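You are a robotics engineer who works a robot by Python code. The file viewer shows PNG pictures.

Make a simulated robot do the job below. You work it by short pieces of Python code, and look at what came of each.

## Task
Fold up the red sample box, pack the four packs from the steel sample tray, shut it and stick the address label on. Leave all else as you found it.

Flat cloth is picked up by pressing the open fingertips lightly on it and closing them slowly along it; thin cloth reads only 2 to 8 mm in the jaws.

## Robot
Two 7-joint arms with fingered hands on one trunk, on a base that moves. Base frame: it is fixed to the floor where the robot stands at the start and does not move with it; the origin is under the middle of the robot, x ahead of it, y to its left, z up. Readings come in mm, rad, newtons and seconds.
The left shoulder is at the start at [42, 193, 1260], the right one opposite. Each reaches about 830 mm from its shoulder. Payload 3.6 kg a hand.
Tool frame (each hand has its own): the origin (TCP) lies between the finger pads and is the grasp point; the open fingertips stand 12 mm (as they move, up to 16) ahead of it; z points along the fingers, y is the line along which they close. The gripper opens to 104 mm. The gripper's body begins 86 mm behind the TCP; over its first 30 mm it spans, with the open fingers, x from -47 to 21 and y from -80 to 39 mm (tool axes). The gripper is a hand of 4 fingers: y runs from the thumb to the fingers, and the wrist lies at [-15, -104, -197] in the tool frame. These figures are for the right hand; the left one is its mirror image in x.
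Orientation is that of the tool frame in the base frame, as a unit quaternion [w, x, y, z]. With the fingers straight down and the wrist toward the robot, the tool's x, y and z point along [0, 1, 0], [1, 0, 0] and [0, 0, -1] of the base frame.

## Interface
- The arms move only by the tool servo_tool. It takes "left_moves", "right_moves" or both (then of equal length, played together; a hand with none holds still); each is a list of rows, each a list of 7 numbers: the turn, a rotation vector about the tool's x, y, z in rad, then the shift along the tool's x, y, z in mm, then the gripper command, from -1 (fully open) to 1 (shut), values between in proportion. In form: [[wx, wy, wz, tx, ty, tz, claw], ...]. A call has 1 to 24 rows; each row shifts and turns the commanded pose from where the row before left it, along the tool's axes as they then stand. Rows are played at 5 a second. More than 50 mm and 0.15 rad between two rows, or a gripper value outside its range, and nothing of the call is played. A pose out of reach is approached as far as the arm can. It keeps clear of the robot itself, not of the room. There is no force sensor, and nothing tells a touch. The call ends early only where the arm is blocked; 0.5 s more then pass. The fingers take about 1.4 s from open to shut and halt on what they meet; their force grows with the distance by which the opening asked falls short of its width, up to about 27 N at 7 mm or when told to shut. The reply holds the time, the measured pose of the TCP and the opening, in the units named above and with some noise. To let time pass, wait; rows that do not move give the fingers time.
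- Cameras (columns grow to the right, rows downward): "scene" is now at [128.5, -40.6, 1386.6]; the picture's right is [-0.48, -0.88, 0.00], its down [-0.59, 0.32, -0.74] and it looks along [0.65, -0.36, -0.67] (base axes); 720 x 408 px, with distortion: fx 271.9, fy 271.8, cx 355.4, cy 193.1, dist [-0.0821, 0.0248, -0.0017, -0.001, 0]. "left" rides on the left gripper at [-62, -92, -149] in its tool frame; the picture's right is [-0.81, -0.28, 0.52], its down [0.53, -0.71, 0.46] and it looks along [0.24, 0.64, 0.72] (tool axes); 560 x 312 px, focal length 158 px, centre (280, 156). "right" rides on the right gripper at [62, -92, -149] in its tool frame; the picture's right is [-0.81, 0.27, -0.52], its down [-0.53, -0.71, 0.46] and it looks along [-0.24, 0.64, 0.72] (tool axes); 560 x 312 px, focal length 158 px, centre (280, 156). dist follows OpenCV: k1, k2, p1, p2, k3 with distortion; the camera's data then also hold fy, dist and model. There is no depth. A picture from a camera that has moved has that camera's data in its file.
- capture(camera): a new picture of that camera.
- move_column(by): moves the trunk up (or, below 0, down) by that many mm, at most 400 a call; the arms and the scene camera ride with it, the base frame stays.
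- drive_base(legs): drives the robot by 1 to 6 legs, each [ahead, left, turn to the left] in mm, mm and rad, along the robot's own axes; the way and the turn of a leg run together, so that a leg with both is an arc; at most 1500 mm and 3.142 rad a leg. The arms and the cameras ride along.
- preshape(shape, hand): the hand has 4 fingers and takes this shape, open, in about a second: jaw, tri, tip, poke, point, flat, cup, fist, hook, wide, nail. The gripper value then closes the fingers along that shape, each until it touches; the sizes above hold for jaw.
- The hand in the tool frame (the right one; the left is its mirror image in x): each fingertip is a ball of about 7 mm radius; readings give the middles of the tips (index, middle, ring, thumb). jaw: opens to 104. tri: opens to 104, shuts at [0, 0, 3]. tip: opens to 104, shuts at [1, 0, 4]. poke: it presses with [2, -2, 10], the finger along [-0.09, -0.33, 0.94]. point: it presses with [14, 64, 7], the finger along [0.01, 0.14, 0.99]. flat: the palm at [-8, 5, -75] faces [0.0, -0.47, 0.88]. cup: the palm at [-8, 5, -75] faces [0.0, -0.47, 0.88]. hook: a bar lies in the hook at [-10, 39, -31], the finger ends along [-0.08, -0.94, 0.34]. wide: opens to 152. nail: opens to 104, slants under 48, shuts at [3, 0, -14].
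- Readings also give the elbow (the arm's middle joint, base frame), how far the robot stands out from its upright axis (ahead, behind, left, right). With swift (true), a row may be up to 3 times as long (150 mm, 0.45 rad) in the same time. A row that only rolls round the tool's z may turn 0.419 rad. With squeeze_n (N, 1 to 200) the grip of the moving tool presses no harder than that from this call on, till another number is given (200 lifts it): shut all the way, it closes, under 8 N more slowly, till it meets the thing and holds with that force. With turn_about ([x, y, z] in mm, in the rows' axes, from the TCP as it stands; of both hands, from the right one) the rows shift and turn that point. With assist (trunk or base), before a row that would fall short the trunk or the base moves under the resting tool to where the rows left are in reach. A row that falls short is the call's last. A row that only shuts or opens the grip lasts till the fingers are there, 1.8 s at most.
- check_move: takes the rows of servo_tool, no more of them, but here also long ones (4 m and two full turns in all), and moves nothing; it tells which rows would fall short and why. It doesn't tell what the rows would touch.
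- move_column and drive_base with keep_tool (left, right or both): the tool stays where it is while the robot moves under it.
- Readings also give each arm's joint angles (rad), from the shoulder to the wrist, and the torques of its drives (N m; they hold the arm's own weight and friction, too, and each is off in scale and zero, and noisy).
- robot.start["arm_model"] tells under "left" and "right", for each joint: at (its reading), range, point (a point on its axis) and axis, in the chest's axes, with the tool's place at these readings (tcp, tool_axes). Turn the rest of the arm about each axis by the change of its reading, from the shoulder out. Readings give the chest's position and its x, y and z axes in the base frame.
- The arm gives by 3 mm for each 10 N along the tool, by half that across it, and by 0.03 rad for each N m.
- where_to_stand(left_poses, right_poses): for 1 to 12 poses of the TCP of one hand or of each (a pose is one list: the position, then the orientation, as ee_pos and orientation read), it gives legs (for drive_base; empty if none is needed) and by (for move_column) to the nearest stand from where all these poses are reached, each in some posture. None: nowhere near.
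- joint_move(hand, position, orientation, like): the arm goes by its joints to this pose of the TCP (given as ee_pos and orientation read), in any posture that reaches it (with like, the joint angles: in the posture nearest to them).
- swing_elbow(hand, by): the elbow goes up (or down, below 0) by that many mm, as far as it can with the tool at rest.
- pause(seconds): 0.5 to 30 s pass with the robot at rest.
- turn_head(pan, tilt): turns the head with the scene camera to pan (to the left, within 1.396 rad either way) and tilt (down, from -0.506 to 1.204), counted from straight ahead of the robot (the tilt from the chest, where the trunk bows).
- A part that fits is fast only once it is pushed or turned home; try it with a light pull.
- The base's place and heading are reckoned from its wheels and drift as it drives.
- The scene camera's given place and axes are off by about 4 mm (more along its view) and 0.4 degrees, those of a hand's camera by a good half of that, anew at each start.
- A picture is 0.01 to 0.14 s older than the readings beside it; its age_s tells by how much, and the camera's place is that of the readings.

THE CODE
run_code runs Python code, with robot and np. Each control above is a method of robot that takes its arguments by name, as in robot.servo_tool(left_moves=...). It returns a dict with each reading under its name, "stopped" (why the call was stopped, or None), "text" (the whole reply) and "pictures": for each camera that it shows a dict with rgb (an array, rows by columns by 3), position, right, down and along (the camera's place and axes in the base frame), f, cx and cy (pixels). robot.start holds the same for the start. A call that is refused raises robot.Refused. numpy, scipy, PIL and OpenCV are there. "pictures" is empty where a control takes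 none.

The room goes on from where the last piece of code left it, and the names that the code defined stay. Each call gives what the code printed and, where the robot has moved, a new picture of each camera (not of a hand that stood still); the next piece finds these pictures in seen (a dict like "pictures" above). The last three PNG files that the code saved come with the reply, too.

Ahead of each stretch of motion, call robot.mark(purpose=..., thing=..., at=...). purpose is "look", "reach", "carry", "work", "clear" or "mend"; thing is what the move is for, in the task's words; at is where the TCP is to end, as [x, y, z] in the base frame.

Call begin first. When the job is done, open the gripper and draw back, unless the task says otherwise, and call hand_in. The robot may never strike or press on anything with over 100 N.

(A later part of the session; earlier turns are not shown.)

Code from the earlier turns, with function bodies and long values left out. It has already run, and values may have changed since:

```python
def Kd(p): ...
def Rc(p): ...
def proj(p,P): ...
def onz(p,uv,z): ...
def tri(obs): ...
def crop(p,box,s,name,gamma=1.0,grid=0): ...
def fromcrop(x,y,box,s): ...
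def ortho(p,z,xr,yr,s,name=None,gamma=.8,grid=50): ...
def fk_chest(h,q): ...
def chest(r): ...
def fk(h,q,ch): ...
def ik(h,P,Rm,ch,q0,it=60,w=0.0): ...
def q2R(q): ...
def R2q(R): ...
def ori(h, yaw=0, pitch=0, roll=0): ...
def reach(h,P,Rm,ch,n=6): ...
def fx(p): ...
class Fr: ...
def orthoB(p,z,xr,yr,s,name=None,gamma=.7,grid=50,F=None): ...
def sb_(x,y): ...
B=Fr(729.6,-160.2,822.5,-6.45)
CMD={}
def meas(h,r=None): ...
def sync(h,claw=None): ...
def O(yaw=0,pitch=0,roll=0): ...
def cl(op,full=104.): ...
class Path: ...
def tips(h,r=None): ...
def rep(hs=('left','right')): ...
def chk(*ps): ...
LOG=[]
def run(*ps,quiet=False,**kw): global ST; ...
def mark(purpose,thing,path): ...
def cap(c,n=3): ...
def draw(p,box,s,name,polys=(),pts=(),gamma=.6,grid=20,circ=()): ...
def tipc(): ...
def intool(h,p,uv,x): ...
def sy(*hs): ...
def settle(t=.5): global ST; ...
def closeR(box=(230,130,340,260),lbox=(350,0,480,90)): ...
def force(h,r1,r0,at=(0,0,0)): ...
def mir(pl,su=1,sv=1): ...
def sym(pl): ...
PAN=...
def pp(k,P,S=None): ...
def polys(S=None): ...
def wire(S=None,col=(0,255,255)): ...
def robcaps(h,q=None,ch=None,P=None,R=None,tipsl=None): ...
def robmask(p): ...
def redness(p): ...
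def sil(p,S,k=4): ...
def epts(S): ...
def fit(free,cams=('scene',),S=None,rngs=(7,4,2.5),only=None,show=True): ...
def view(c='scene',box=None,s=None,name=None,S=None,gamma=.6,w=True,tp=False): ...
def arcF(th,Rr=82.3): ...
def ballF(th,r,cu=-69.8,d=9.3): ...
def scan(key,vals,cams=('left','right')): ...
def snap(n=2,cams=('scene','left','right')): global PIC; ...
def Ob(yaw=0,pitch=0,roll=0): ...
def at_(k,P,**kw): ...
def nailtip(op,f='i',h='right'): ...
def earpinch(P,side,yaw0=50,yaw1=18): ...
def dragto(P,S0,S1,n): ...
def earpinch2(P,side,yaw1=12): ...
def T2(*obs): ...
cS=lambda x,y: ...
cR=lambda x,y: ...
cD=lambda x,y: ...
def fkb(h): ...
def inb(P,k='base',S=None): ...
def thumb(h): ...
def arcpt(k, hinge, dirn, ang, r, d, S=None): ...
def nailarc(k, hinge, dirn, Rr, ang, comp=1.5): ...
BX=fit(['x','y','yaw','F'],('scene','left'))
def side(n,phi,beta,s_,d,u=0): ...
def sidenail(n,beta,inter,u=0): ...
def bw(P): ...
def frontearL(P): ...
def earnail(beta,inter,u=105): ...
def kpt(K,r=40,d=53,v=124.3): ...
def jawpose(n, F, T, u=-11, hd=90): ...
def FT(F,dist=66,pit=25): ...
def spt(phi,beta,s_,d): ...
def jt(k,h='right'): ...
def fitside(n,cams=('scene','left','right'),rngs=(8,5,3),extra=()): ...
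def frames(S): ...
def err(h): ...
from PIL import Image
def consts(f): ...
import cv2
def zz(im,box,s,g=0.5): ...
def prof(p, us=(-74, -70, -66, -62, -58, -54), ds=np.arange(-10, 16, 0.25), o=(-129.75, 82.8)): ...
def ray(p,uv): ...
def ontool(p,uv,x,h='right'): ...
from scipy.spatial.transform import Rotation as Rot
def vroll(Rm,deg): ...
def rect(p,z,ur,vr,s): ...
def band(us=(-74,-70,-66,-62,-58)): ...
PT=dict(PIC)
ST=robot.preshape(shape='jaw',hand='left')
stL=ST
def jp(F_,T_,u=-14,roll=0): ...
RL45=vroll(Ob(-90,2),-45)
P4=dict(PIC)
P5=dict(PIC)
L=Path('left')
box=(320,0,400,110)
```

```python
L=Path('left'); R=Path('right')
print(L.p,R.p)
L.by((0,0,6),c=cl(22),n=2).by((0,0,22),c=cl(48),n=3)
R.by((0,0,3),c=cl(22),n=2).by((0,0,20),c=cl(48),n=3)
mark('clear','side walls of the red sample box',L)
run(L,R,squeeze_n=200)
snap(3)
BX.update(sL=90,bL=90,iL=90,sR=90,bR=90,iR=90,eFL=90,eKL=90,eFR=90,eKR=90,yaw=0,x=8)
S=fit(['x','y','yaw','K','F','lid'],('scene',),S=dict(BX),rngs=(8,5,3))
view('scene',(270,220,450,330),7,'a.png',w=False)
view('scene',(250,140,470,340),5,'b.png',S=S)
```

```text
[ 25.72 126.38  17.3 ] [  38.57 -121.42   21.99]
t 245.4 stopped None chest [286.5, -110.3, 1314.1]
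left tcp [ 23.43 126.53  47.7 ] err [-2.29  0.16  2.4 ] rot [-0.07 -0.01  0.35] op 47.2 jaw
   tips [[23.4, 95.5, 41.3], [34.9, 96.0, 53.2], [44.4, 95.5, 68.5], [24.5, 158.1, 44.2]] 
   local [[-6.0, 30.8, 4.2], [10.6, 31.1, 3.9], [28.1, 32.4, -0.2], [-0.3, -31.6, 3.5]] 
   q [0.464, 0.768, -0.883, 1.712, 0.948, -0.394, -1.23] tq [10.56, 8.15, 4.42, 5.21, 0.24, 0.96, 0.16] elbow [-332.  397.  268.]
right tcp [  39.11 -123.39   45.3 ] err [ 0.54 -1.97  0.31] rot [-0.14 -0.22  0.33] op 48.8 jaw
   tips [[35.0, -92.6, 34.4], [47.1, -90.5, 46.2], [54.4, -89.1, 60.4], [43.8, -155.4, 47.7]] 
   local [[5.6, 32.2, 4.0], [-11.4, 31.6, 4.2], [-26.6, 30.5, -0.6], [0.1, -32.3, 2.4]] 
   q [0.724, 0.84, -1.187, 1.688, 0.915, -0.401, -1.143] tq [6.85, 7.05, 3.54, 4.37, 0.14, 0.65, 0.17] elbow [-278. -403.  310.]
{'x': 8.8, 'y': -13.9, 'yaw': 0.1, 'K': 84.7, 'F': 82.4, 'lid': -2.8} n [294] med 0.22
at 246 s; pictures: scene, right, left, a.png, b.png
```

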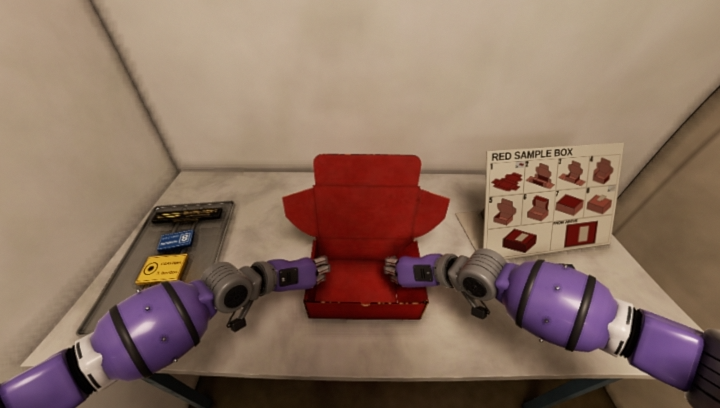

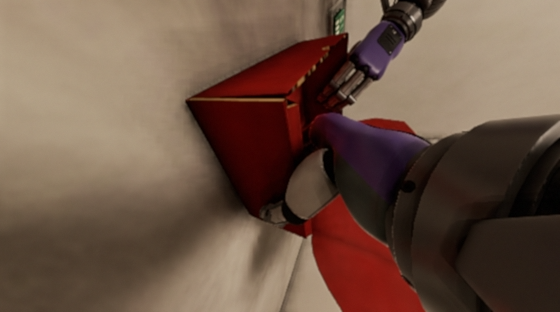

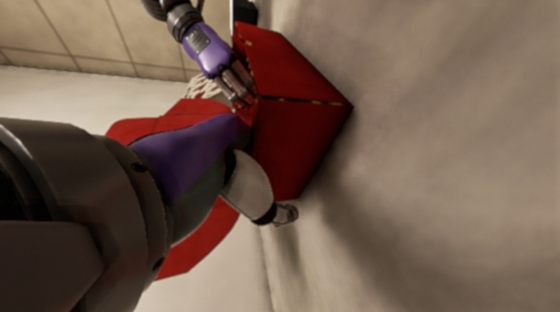

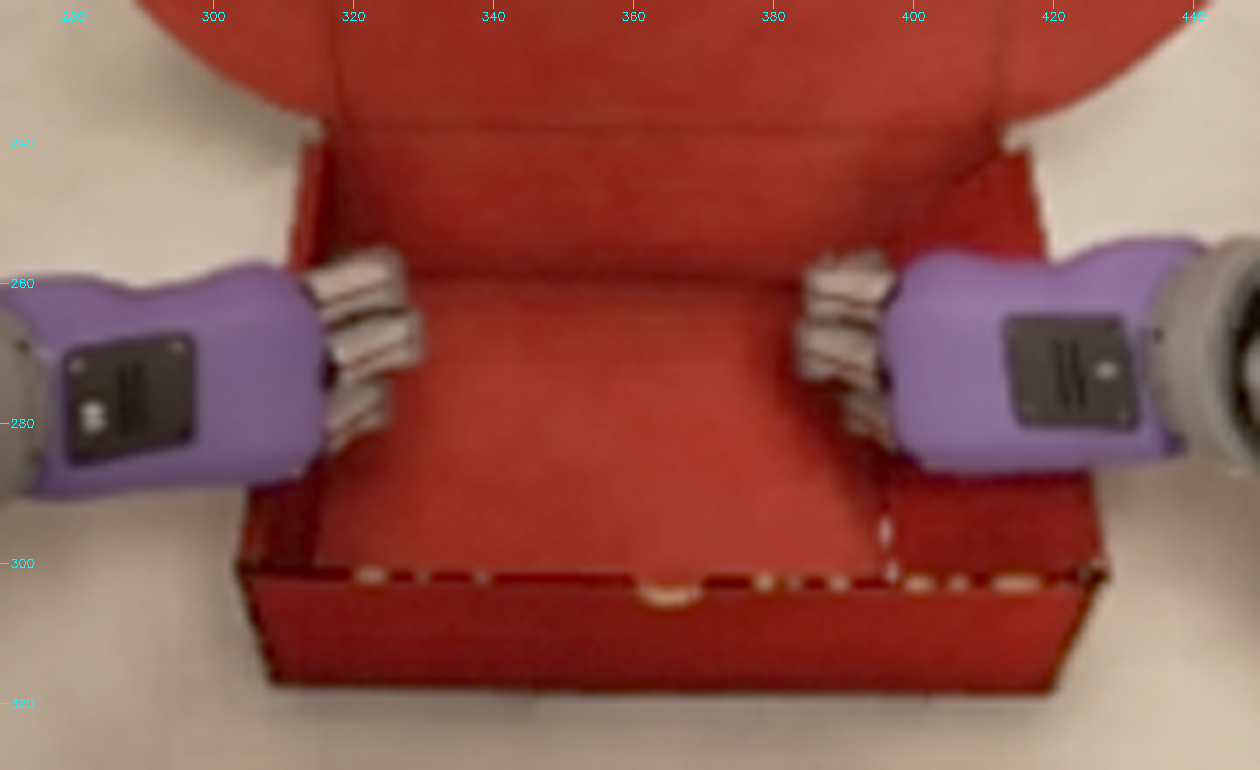

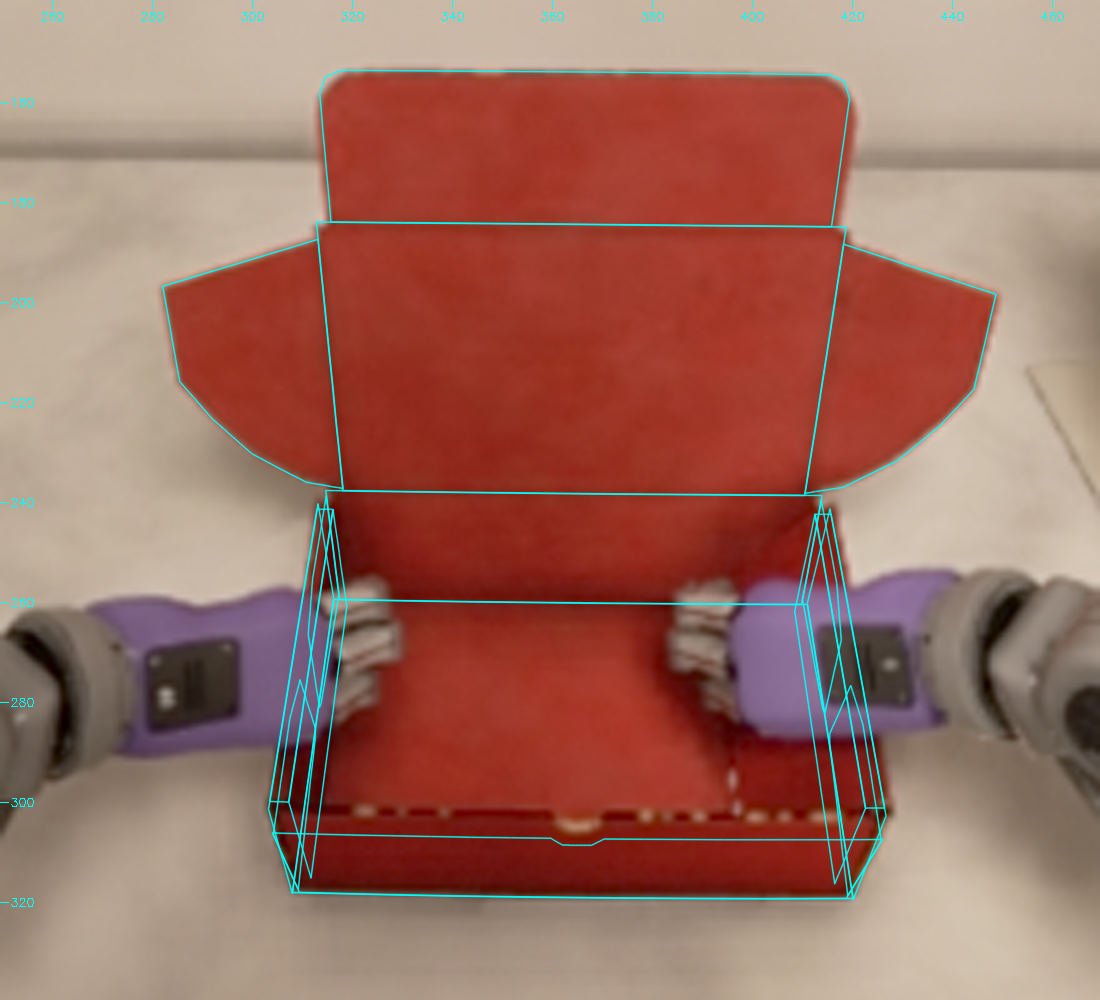

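```python
BX.update(x=10,y=-1,yaw=0.5,K=84.7,F=89,lid=-2.8)
R=Path('right'); st3=ST
RR45=vroll(Ob(90,2),-45)
R.to(bw([28,-125.5,36]),RR45,cl(20),n=4)
R.to(bw([28,-125.5,30]),c=cl(8),n=2).to(c=1,n=1).wait(1)
print(chk(R)[:60])
mark('mend','press the right inner wall of the red sample box out against the ears again',R)
run(R); snap(2); P5=dict(PIC)
R=Path('right'); R.by((0,0,-14),c=cl(5),n=4).wait(1)
mark('mend','press the top of the right inner wall of the red sample box down until its tabs click',R)
run(R); print(force('right',ST,st3,at=(12,8,-80))[0])
snap(3)
box=(290,60,345,140)
Image.fromarray(np.hstack([zz(P5['right']['rgb'],box,11),zz(PIC['right']['rgb'],box,11)])).save('a.png')
box=(370,230,440,330)
Image.fromarray(np.hstack([zz(P5['scene']['rgb'],box,9),zz(PIC['scene']['rgb'],box,9)])).save('b.png')
```

```text
check 8 : every row is in reach
right fingertips at the last pose, as now bent (base frame): [[756.0, -260.0, 848.0], [768.0, -262.0, 860.0], [777.0, -264.0, 875.0], [755.0, -324.0, 852.0]]
every row is in reach
right fingertips at the last pose, as 
t 247.7 stopped None chest [286.3, -109.3, 1315.3]
right tcp [  40.75 -130.75   35.  ] err [ 1.65 -4.5   3.7 ] rot [-0.42  0.45 -0.62] op 14.0 jaw
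   tips [[38.3, -119.7, 30.3], [50.2, -120.1, 40.8], [60.3, -119.0, 54.1], [42.3, -138.2, 34.8]] 
   local [[5.0, 11.0, 2.0], [-10.8, 10.5, 2.8], [-27.4, 11.6, 0.4], [-0.9, -7.5, 1.0]] 
   q [0.757, 0.867, -1.29, 1.606, 1.166, -0.182, -1.248] tq [4.16, 7.57, 1.46, 0.34, -0.22, -0.34, -0.26] elbow [-279. -407.  314.]
t 248.9 stopped None chest [284.4, -107.8, 1314.9]
right tcp [  41.42 -130.47   32.8 ] err [ 2.32 -4.22 15.5 ] rot [ 0.07  0.63 -0.65] op 11.7 jaw
   tips [[38.1, -121.6, 27.6], [50.4, -120.9, 38.8], [60.6, -120.4, 52.3], [44.4, -138.0, 33.8]] 
   local [[6.1, 8.8, 1.7], [-10.6, 9.5, 2.3], [-27.3, 10.2, -0.2], [-2.8, -7.6, 1.1]] 
   q [0.791, 0.862, -1.337, 1.583, 1.234, -0.154, -1.286] tq [-3.64, 8.5, -4.53, -8.64, -0.71, -3.7, -0.29] elbow [-272. -407.  321.]
[-10.69   0.75  40.34]
at 249 s; pictures: scene, right, left, a.png, b.png
```

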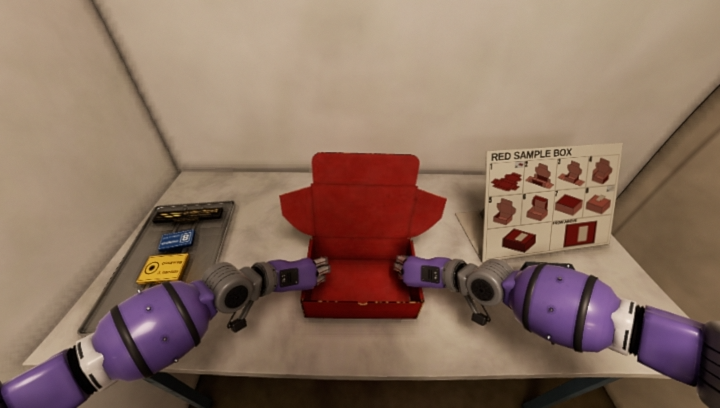

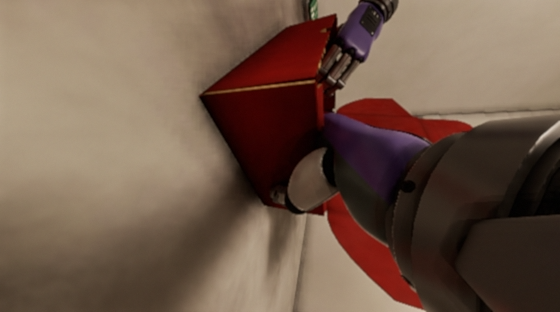

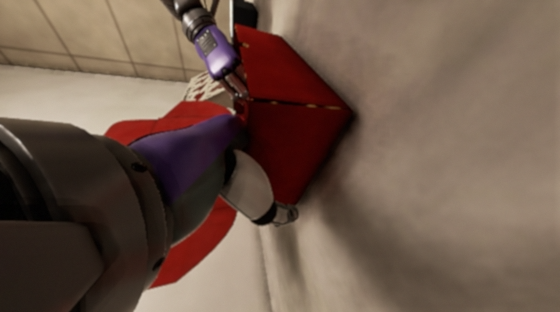

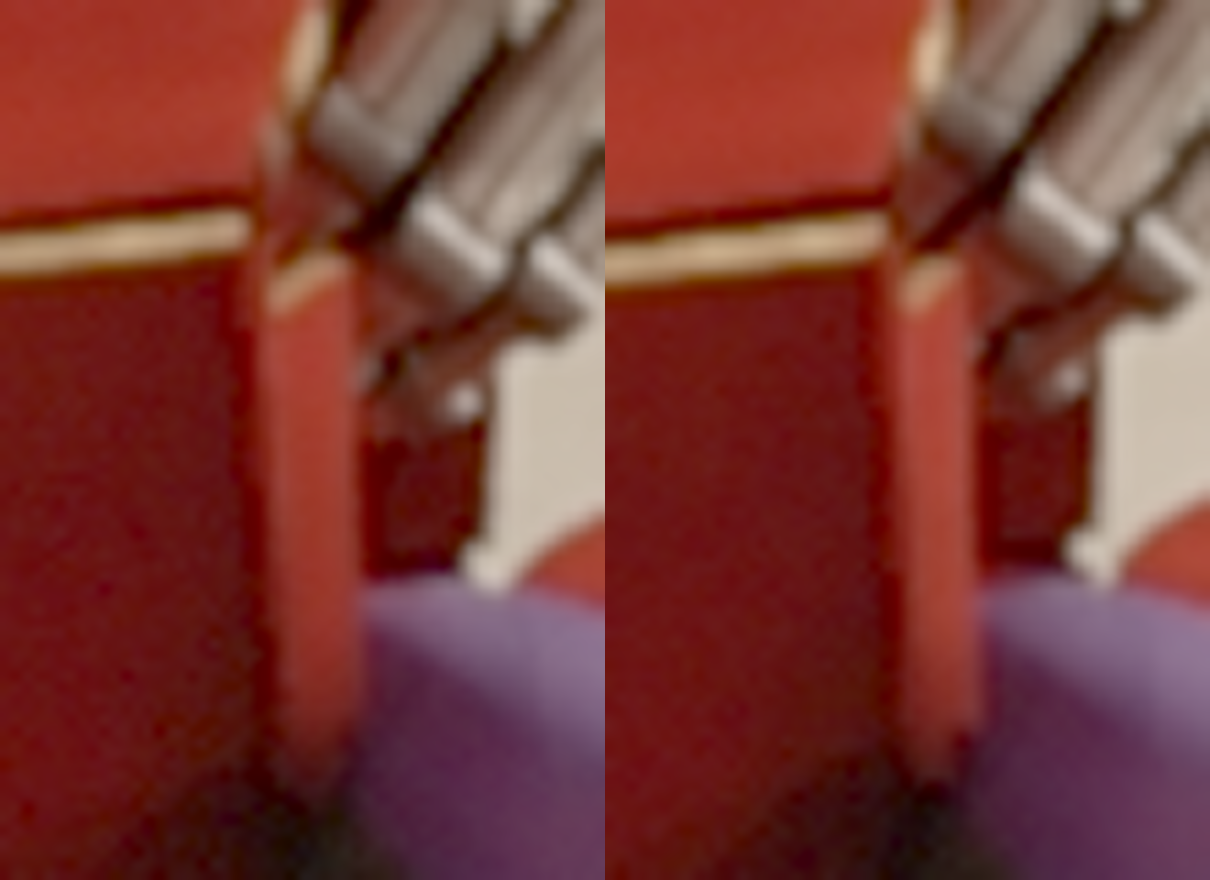

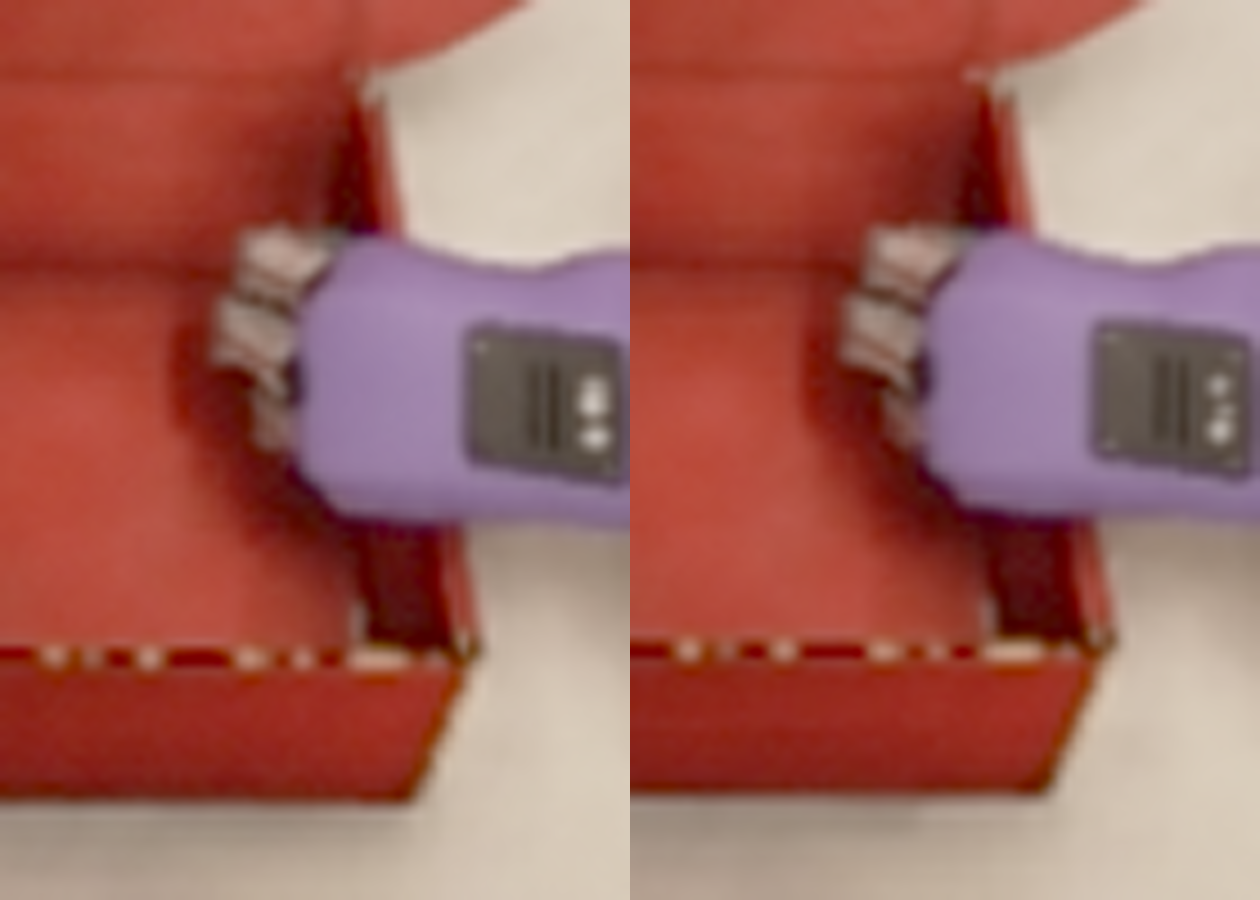

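```python
R=Path('right'); R.by((0,-1,3),c=cl(24),n=2).by((0,-2,8),c=cl(36),n=2).by((0,0,14),c=cl(46),n=3)
mark('work','check that the right inner wall of the red sample box has clicked in',R)
run(R)
snap(3)
view('scene',(270,220,450,330),7,'a.png',w=False)
view('right',(240,40,380,160),7,'b.png',w=False)
```

```text
t 251.2 stopped None chest [288.2, -111.7, 1314.2]
right tcp [  39.62 -132.39   40.9 ] err [ 0.53 -3.14 -1.4 ] rot [-0.29 -0.13  0.04] op 45.7 jaw
   tips [[36.8, -102.0, 34.3], [48.8, -102.2, 46.5], [57.1, -101.9, 61.1], [42.6, -162.6, 38.4]] 
   local [[6.4, 30.3, 3.8], [-10.8, 30.0, 3.7], [-26.9, 30.3, -0.7], [0.0, -30.3, 2.7]] 
   q [0.759, 0.888, -1.286, 1.634, 1.187, -0.18, -1.272] tq [7.22, 7.04, 3.87, 4.64, 0.1, 0.79, 0.15] elbow [-282. -413.  320.]
at 251 s; pictures: scene, right, left, a.png, b.png
```

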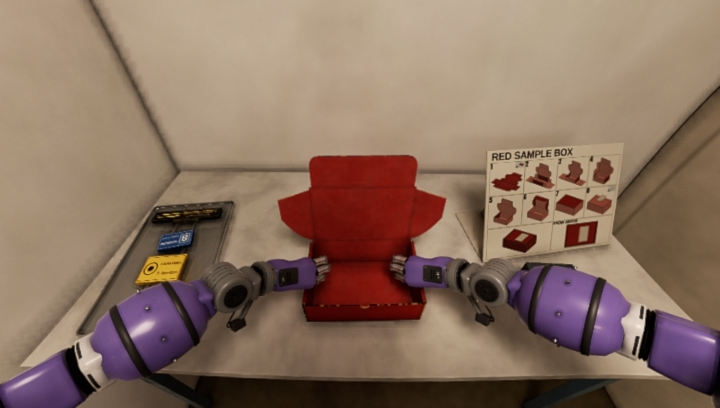

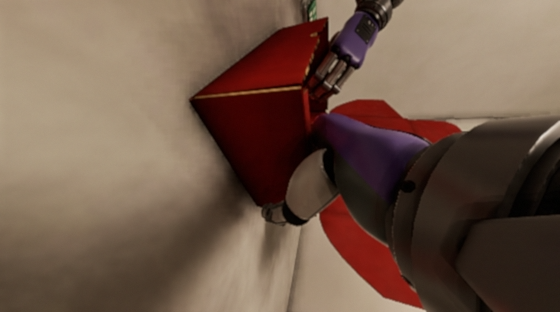

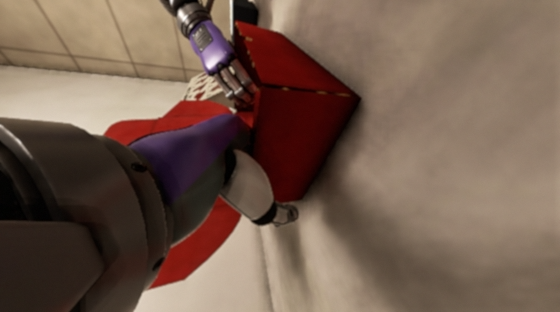

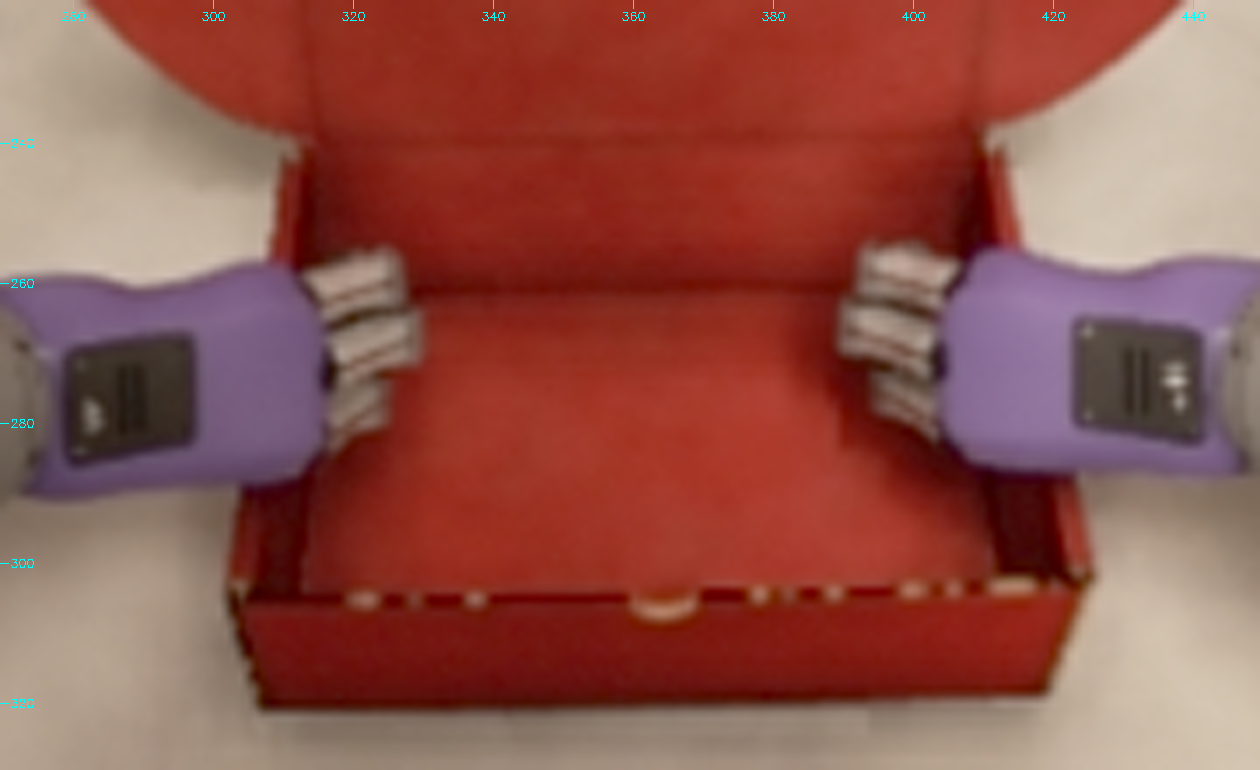

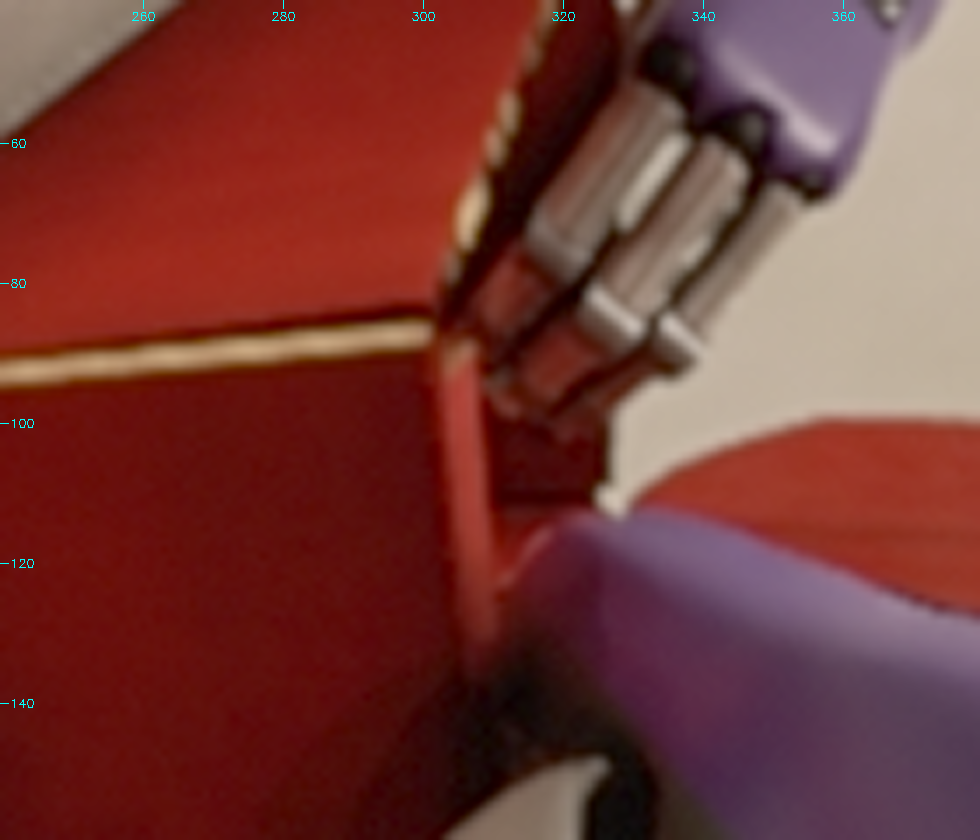

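```python
snap(8,('scene',)); PA=PIC['scene']
S=fit(['x','y','yaw','K','lid'],('scene',),S=dict(BX,x=4,y=-6,yaw=3,F=88),rngs=(8,5,3))
def grid_im(im,us,vs,s,step=50):
    im=np.ascontiguousarray(np.uint8(np.clip(im/255,0,1)**0.75*255))
    for u in np.arange(np.ceil(us[-1]/step)*step,us[0],step):
        y=int(round((us[0]-u)*s)); cv2.line(im,(0,y),(12,y),(0,255,255),1); cv2.putText(im,str(int(u)),(14,y+4),0,0.45,(0,255,255),1)
    for v in np.arange(np.ceil(vs[-1]/step)*step,vs[0],step):
        x=int(round((vs[0]-v)*s)); cv2.line(im,(x,0),(x,12),(0,255,255),1); cv2.putText(im,str(int(v)),(x-12,26),0,0.45,(0,255,255),1)
    return im
ims=[]
for p_ in (PA,PT['scene']):
    im,us,vs=rect(p_,20,(-150,330),(340,700),2.2); ims.append(grid_im(im,us,vs,2.2))
Image.fromarray(np.hstack(ims)).save('a.png')
crop(PA,(110,195,245,300),10,'b.png',gamma=0.7,grid=20)
```

```text
{'x': 4.2, 'y': -9.4, 'yaw': 1.9, 'K': 84.9, 'lid': -3.0} n [285] med 0.3
at 251 s; pictures: a.png, b.png
```

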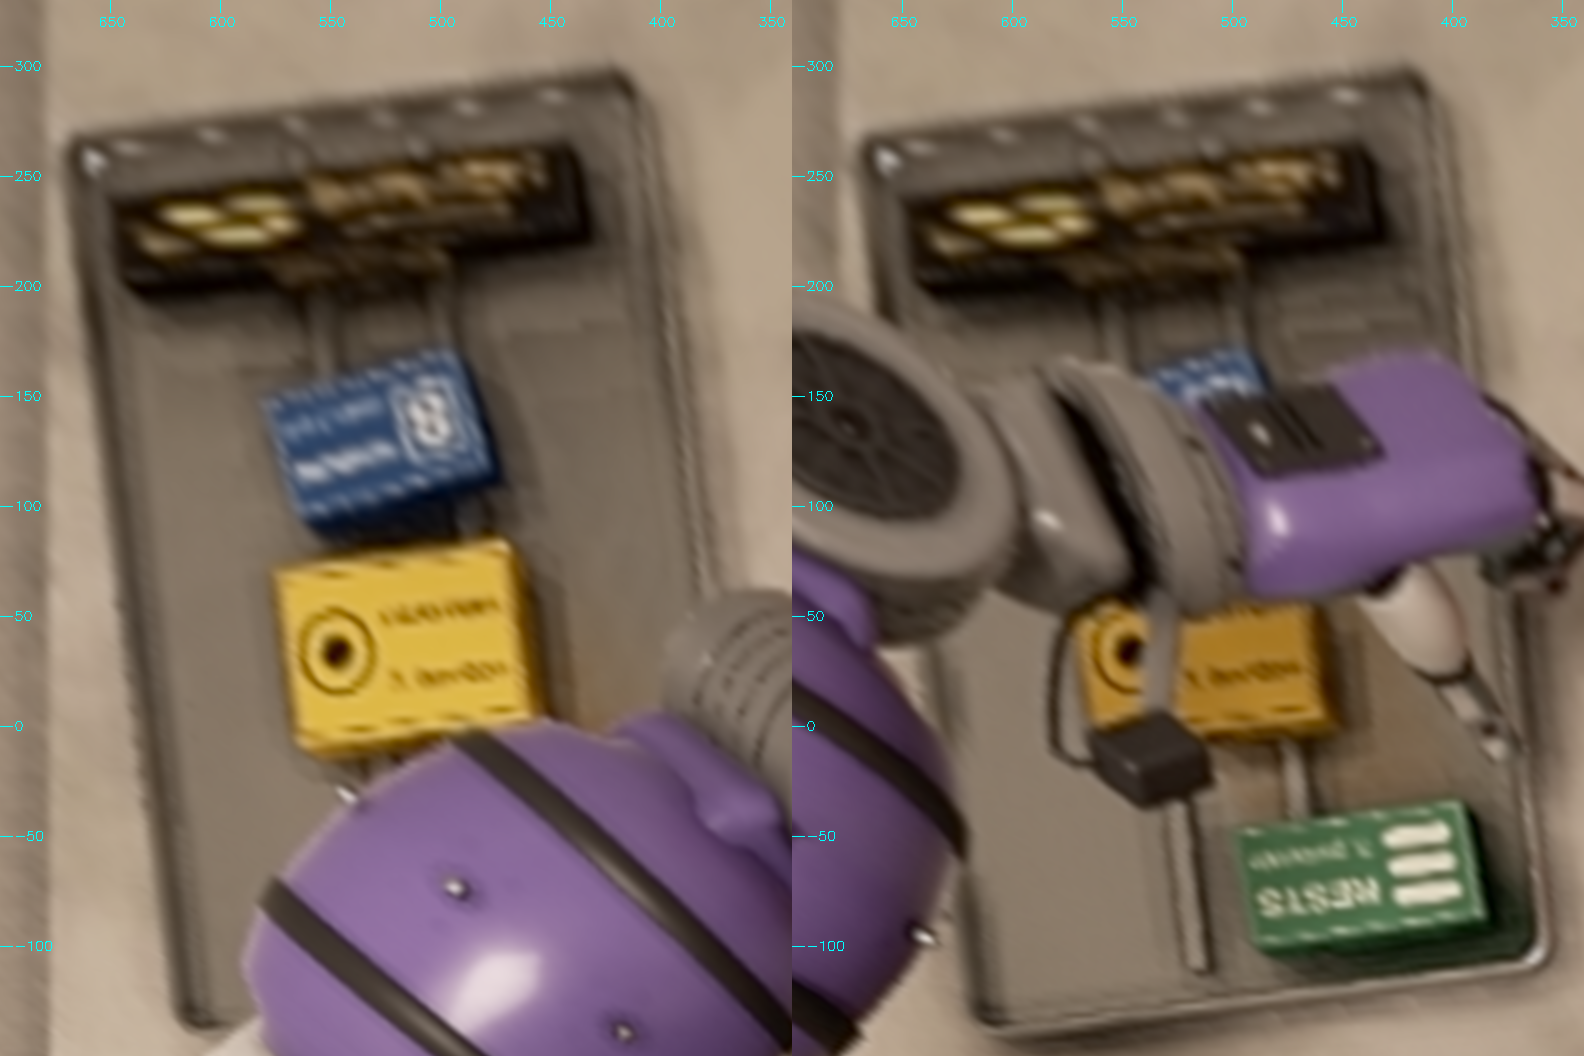

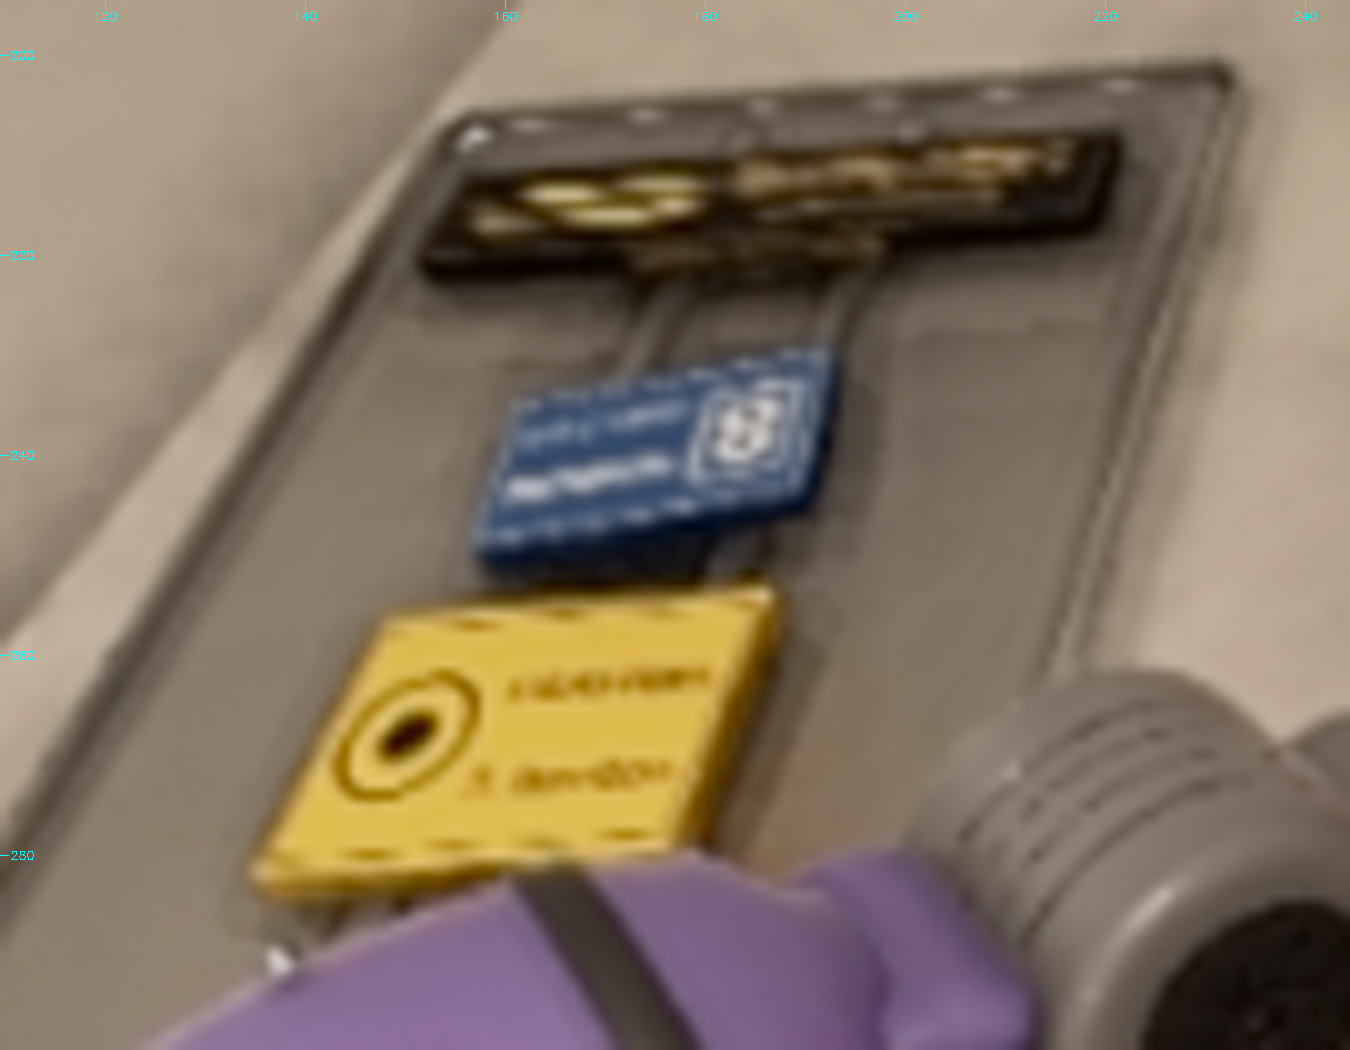

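```python
BX.update(x=4.2,y=-10.5,yaw=1.9,K=84.9,lid=-3,F=89)
def R2q(Rm):
    x,y,z,w=Rot.from_matrix(Rm).as_quat(); return [w,x,y,z]
def poseW(p,Rb): return [*map(float,B.w(np.array(p,float))),*map(float,R2q(B.R@Rb))]
print(poseW(Path('left').p,Path('left').R), ST['left_ee_pos'],ST['left_orientation'])
G={'black':((238,540,12),7),'blue':((133,527,12),16),'yellow':((38,517,12),7),'green':((-67,441,14),6)}
ps_=[poseW(p_,O(h_,0)) for p_,h_ in G.values()]+[poseW((35,-10,14),O(2,0)),poseW((-10,-60,14),O(2,0)),poseW((-10,-10,130),O(2,0)),poseW((-67,441,130),O(2,0))]
r=robot.where_to_stand(left_poses=ps_); print(r['text'])
r=robot.where_to_stand(left_poses=ps_[1:]); print(r['text'])
r=robot.where_to_stand(left_poses=ps_[2:]); print(r['text'])
print(robot.start['stands out'], [ (round(l['time']),l['stands out']) for l in LOG[:6]])
print(robot.start['text'][:1500])
```

```text
[769.3581148505059, -37.51331526481242, 867.8, 0.02663446304002792, 0.9232062669049776, -0.032065622834937045, 0.38203741957843884] [768.4, -36.8, 869.2] [0.027, 0.923, -0.029, 0.382]
legs: [[0.0, 75.0, 0.0]]
by: -200.0
legs: [[75.0, 0.0, 0.0]]
by: -100.0
legs: []
by: -100.0
[561.0, 260.0, 345.0, 526.0] [(0, [561.0, 260.0, 345.0, 526.0]), (8, [496.0, 260.0, 452.0, 515.0]), (10, [495.0, 260.0, 446.0, 486.0]), (11, [495.0, 260.0, 446.0, 483.0]), (14, [495.0, 260.0, 446.0, 481.0]), (18, [495.0, 260.0, 446.0, 480.0])]
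time: 0.0
left_ee_pos: [485.2, -5.8, 1042.4]
left_orientation: [0.0, 0.707, 0.707, 0.0]
left_opening: 103.2
left_shape: jaw
left_fingertips: [[-6.1, 57.3, 2.9], [10.7, 58.8, 4.5], [27.7, 59.9, -0.1], [0.4, -58.6, 2.3]]
left_joint angles: [1.489, 0.37, -1.194, 1.953, 0.637, -1.775, 1.283]
left_joint torques: [16.25, -0.29, 5.5, 2.6, -0.79, 0.23, 0.14]
left_elbow: [324.4, 282.2, 1148.7]
right_ee_pos: [299.2, -432.0, 1057.9]
right_orientation: [0.001, 0.707, 0.707, 0.001]
right_opening: 103.5
right_shape: jaw
right_fingertips: [[6.3, 57.6, 3.2], [-11.6, 59.6, 3.2], [-28.2, 58.7, -0.1], [-0.2, -58.6, 2.2]]
right_joint angles: [0.443, 2.471, -0.956, 2.311, 1.436, 0.098, 0.606]
right_joint torques: [1.87, 13.33, 2.07, -2.81, 0.08, 0.53, 0.15]
right_elbow: [29.4, -403.3, 1487.1]
trunk travel left (down, up): [-484.0, 52.0]
robot x, y, heading: [-3.7, 0.9, -0.005]
stands out: [561.0, 260.0, 345.0, 526.0]
chest position: [23.4, 1.0, 1266.7]
chest axes: [[0.95, 0.0, -0.3122], [0.0, 1.0, 0.0], [0.3122, 0.0, 0.95]]
head pan, tilt: [-0.501, 0.74]
at 251 s; pictures: scene
```

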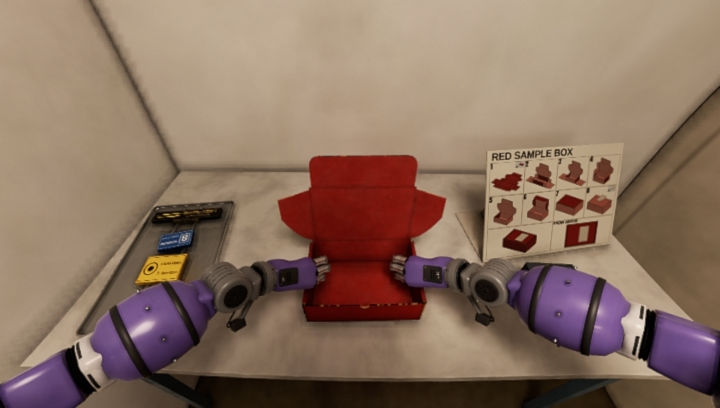

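```python
base=ps_[1:]
for p_,Rb in [((255,550,10),O(7,0)),((275,560,10),O(7,0)),((238,540,12),O(7,8)),((238,540,12),O(7,8,10)),((238,540,12),O(7,8,-10)),((238,530,12),O(7,10,-8))]:
    r=robot.where_to_stand(left_poses=[poseW(p_,Rb)]+base); print(p_,Rb[:,2].round(2),r['text'].replace('\n',' '))
print(O(0,0,10))
```

```text
(255, 550, 10) [ 0.  0. -1.] legs: [[150.0, 75.0, 0.0], [0.0, 0.0, -0.262]] by: 0.0
(275, 560, 10) [ 0.  0. -1.] legs: [[150.0, 75.0, 0.0], [0.0, 0.0, -0.262]] by: 0.0
(238, 540, 12) [ 0.14  0.02 -0.99] legs: [[0.0, 75.0, 0.0]] by: -200.0
(238, 540, 12) [ 0.12  0.19 -0.98] legs: [[0.0, 75.0, 0.0]] by: -200.0
(238, 540, 12) [ 0.16 -0.15 -0.98] legs: [[0.0, 75.0, 0.0]] by: -200.0
(238, 530, 12) [ 0.19 -0.11 -0.98] legs: [[0.0, 75.0, 0.0]] by: -200.0
[[ 0.    1.    0.  ]
 [ 0.98  0.    0.17]
 [ 0.17  0.   -0.98]]
at 251 s; pictures: scene
```

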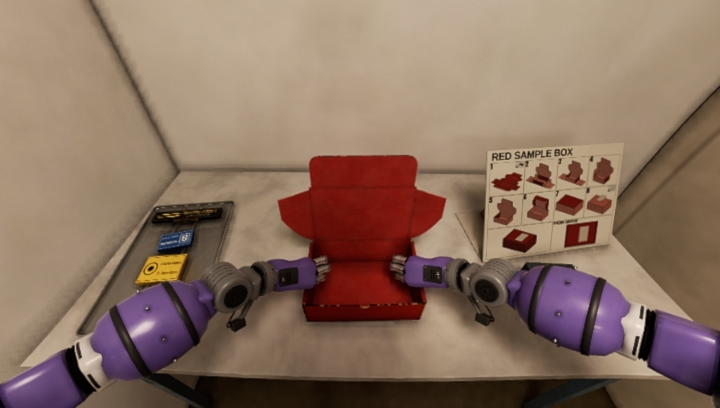

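```python
def Rside(h,psi,dn=0,lean=0):
    # hand comes from the side, thumb toward the robot; psi: tool z turned toward ahead; dn: pointing down
    sg=1 if h=='right' else -1
    p_,d_=np.radians(psi),np.radians(dn)
    y=np.array([np.cos(p_),-sg*np.sin(p_),0]); z=np.array([np.sin(p_)*np.cos(d_),sg*np.cos(p_)*np.cos(d_),-np.sin(d_)])
    Rm=np.c_[np.cross(y,z),y,z]
    return Rot.from_euler('z',BX['yaw'],degrees=True).as_matrix()@Rot.from_euler('y',lean,degrees=True).as_matrix()@Rm
L=Path('left'); R=Path('right')
L.by((-3,-6,35),n=2).by((-10,6,38),n=2)
L.to((-5,215,150),vroll(Ob(-55,5),-20),cl(60),n=4).to((10,340,150),O(-5,5),cl(70),n=8)
R.by((-3,-3,38),n=2).by((-14,-8,42),n=2)
R.to((-5,-205,160),vroll(Ob(60,8),-25),cl(60),n=4).to((0,-270,180),Rside('right',20,35),cl(70),n=11)
L.smooth(1,2); R.smooth(1,2)
print(chk(L,R))
print(PAN['dR'],PAN['tuck'],PAN['lid'])
```

```text
check 19 : every row is in reach
left fingertips at the last pose, as now bent (base frame): [[807.0, 165.0, 973.0], [810.0, 181.0, 973.0], [814.0, 198.0, 977.0], [746.0, 183.0, 969.0]]
right fingertips at the last pose, as now bent (base frame): [[731.0, -437.0, 1006.0], [727.0, -446.0, 992.0], [722.0, -457.0, 982.0], [674.0, -417.0, 1003.0]]
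every row is in reach
left fingertips at the last pose, as now bent (base frame): [[807.0, 165.0, 973.0], [810.0, 181.0, 973.0], [814.0, 198.0, 977.0], [746.0, 183.0, 969.0]]
right fingertips at the last pose, as now bent (base frame): [[731.0, -437.0, 1006.0], [727.0, -446.0, 992.0], [722.0, -457.0, 982.0], [674.0, -417.0, 1003.0]]
('lid', (0, -116.5), (-1, 0), [(166, -116.5), (170, -135), (188, -160), (210, -177), (233, -190), (288, -190), (314, -116.5)]) ('lid', (323, 0), (0, -1), [(323, 110), (385, 110), (393, 107), (396, 100), (396, -100), (393, -107), (385, -110), (323, -110)]) ('K', (164.5, 0), (0, -1), [(164.5, 116.5), (323, 116.5), (323, -116.5), (164.5, -116.5)])
at 251 s; pictures: scene
```

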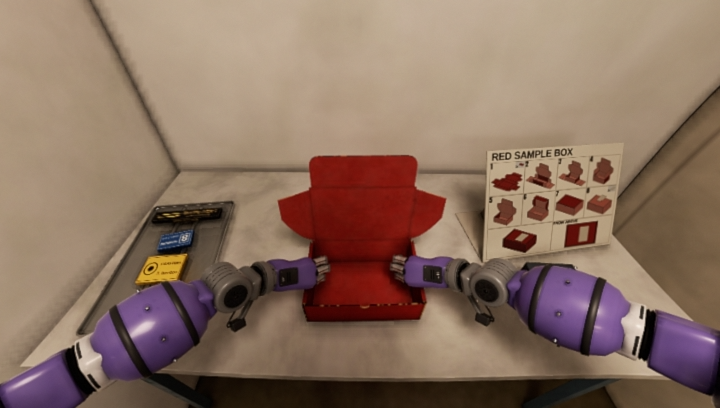

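```python
mark('clear','red sample box',L)
run(L,R)
robot.mark(purpose='reach',thing='packs on the steel sample tray',at=[float(x) for x in B.w(np.array([40,430,150.]))])
ST=robot.drive_base(legs=[[30,90,0]],keep_tool='right'); print(ST['stopped']); rep()
print(ST['robot x, y, heading'],ST['stands out'])
```

```text
Traceback (most recent call last):
  File "code150", line 2, in <module>
    run(L,R)
    ~~~^^^^^
  File "code15", line 66, in run
    assert np.linalg.norm(a[:,3:6],axis=1).max()<=50*lim and np.linalg.norm(a[:,:3],axis=1).max()<=.15*lim,('row too long',np.linalg.norm(a[:,3:6],axis=1).max(),np.linalg.norm(a[:,:3],axis=1).max())
           ^^^^^^^^^^^^^^^^^^^^^^^^^^^^^^^^^^^^^^^^^^^^^^^^^^^^^^^^^^^^^^^^^^^^^^^^^^^^^^^^^^^^^^^^^^^^^^^
AssertionError: ('row too long', np.float64(23.944188647671655), np.float64(0.18076244682535667))
at 251 s; pictures: none, as the robot has not moved
```

```python
L=Path('left'); R=Path('right')
L.by((-3,-6,35),n=2).by((-10,6,38),n=2)
L.to((-5,215,150),vroll(Ob(-55,5),-20),cl(60),n=6).to((10,340,150),O(-5,5),cl(70),n=9)
R.by((-3,-3,38),n=2).by((-14,-8,42),n=2)
R.to((-5,-205,160),vroll(Ob(60,8),-25),cl(60),n=5).to((0,-270,180),Rside('right',20,35),cl(70),n=12)
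L.smooth(1,2); R.smooth(1,2)
print(np.linalg.norm(np.array(L.rows())[:,:3],axis=1).max(),np.linalg.norm(np.array(R.rows())[:,:3],axis=1).max())
mark('clear','red sample box',L)
run(L,R)
robot.mark(purpose='reach',thing='packs on the steel sample tray',at=[float(x) for x in B.w(np.array([40,430,150.]))])
ST=robot.drive_base(legs=[[30,90,0]],keep_tool='right'); print(ST['stopped']); rep()
print(ST['robot x, y, heading'],ST['stands out'])
```

```text
0.12050829788357119 0.14706709452782035
t 256.6 stopped None chest [287.5, -110.2, 1314.4]
left tcp [ 11.38 340.84 151.3 ] err [1.38 0.84 1.3 ] rot [-0.07 -0.14 -0.01] op 69.9 jaw
   tips [[52.1, 331.6, 151.0], [54.1, 348.6, 151.5], [54.8, 365.0, 155.5], [-30.7, 344.2, 144.3]] 
   local [[-5.6, 41.2, 4.0], [11.5, 41.7, 3.5], [27.9, 41.3, -0.5], [-0.3, -42.7, 3.2]] 
   q [0.218, 0.96, -0.168, 1.922, 0.761, -1.021, 0.328] tq [9.67, 14.56, 4.86, 4.34, -0.14, 0.7, 0.05] elbow [-386.  444.  309.]
right tcp [   0.99 -272.21  181.5 ] err [ 0.99 -2.21  1.5 ] rot [-0.24 -0.09  0.38] op 67.2 jaw
   tips [[42.6, -277.5, 184.6], [40.0, -288.2, 170.9], [35.8, -300.3, 158.2], [-38.6, -257.5, 179.8]] 
   local [[6.8, 41.3, 4.5], [-10.7, 42.0, 3.4], [-28.4, 41.6, 0.3], [-0.2, -42.2, 2.5]] 
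   q [0.227, 1.407, -0.675, 1.887, 2.707, -0.024, -0.346] tq [4.19, 15.08, 4.63, 3.09, 0.05, 0.01, -0.02] elbow [-387. -492.  425.]
None
t 259.3 stopped None chest [326.7, -24.8, 1315.3]
left tcp [ 38.58 430.56 152.  ] err [28.58 90.56  2.  ] rot [-0.07 -0.13  0.07] op 69.9 jaw
   tips [[79.3, 421.4, 151.7], [81.3, 438.4, 152.2], [81.9, 454.8, 156.2], [-3.5, 433.9, 145.0]] 
   local [[-5.6, 41.2, 4.0], [11.5, 41.7, 3.5], [27.9, 41.3, -0.5], [-0.3, -42.7, 3.2]] 
   q [0.218, 0.96, -0.168, 1.922, 0.761, -1.021, 0.328] tq [9.42, 14.39, 4.95, 5.16, -0.24, 0.7, 0.16] elbow [-357.  539.  310.]
right tcp [   1.34 -272.68  181.5 ] err [ 1.34 -2.68  1.5 ] rot [-0.23  0.05  0.45] op 67.2 jaw
   tips [[43.0, -278.0, 184.5], [40.3, -288.6, 170.8], [36.1, -300.7, 158.1], [-38.3, -258.0, 179.9]] 
   local [[6.8, 41.3, 4.5], [-10.7, 42.0, 3.4], [-28.4, 41.6, 0.3], [-0.2, -42.2, 2.5]] 
   q [-0.55, 1.351, 0.166, 1.71, 2.786, -0.342, -0.494] tq [3.33, 13.96, 4.75, 2.5, 0.27, -0.08, 0.03] elbow [-405. -411.  419.]
[341.2, -26.7, -0.098] [513.0, 260.0, 522.0, 582.0]
at 259 s; pictures: scene, right, left
```

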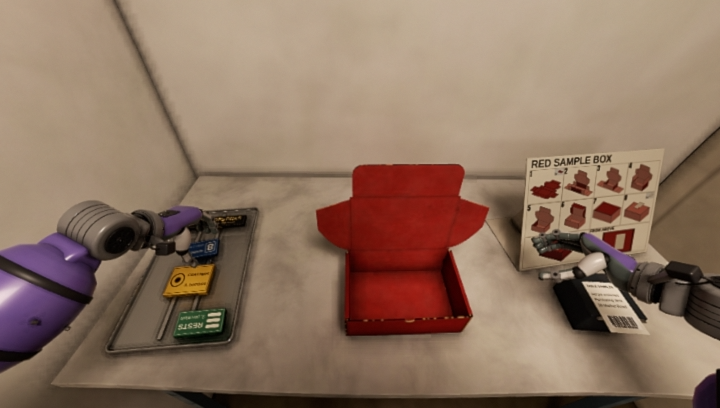

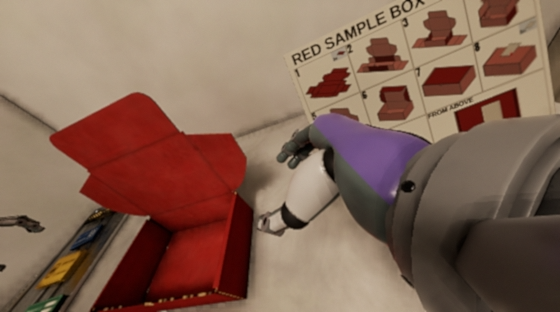

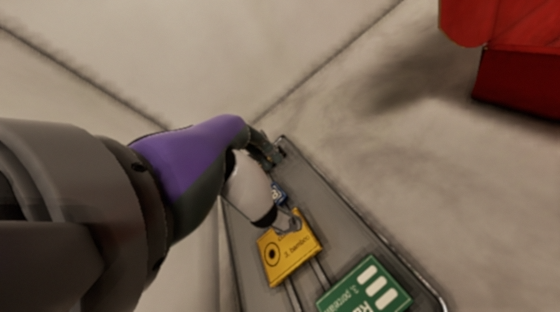

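```python
def sync(h):
    p_,R_=meas(h)[:2]; CMD[h]=[np.array(p_),np.array(R_),CMD[h][2]]
print(CMD['left'])
sync('left'); sync('right')
snap(6); PB=dict(PIC)
S=fit(['x','y','yaw','K','lid'],('scene',),S=dict(BX),rngs=(8,5,3))
S=fit(['x','y','yaw','K','lid','F'],('scene','left','right'),S=S,rngs=(4,3))
view('scene',(300,150,510,345),5,'a.png',S=S)
crop(PIC['scene'],(100,200,270,355),7,'b.png',gamma=0.7,grid=20)
crop(PIC['left'],(230,125,460,312),6,'c.png',gamma=0.7,grid=20)
```

```text
[array([777.73, 176.52, 972.5 ]), array([[ 0.2 ,  0.98,  0.09],
       [ 0.98, -0.2 , -0.02],
       [-0.  ,  0.09, -1.  ]]), -0.34615384615384626]
{'x': 3.6, 'y': -8.7, 'yaw': 1.8, 'K': 84.8, 'lid': -2.7} n [379] med 0.34
{'x': 4.6, 'y': -8.9, 'yaw': 2.4, 'K': 82.8, 'lid': 1.0, 'F': 85.2} n [390, 45, 243] med 0.72
at 259 s; pictures: a.png, b.png, c.png
```

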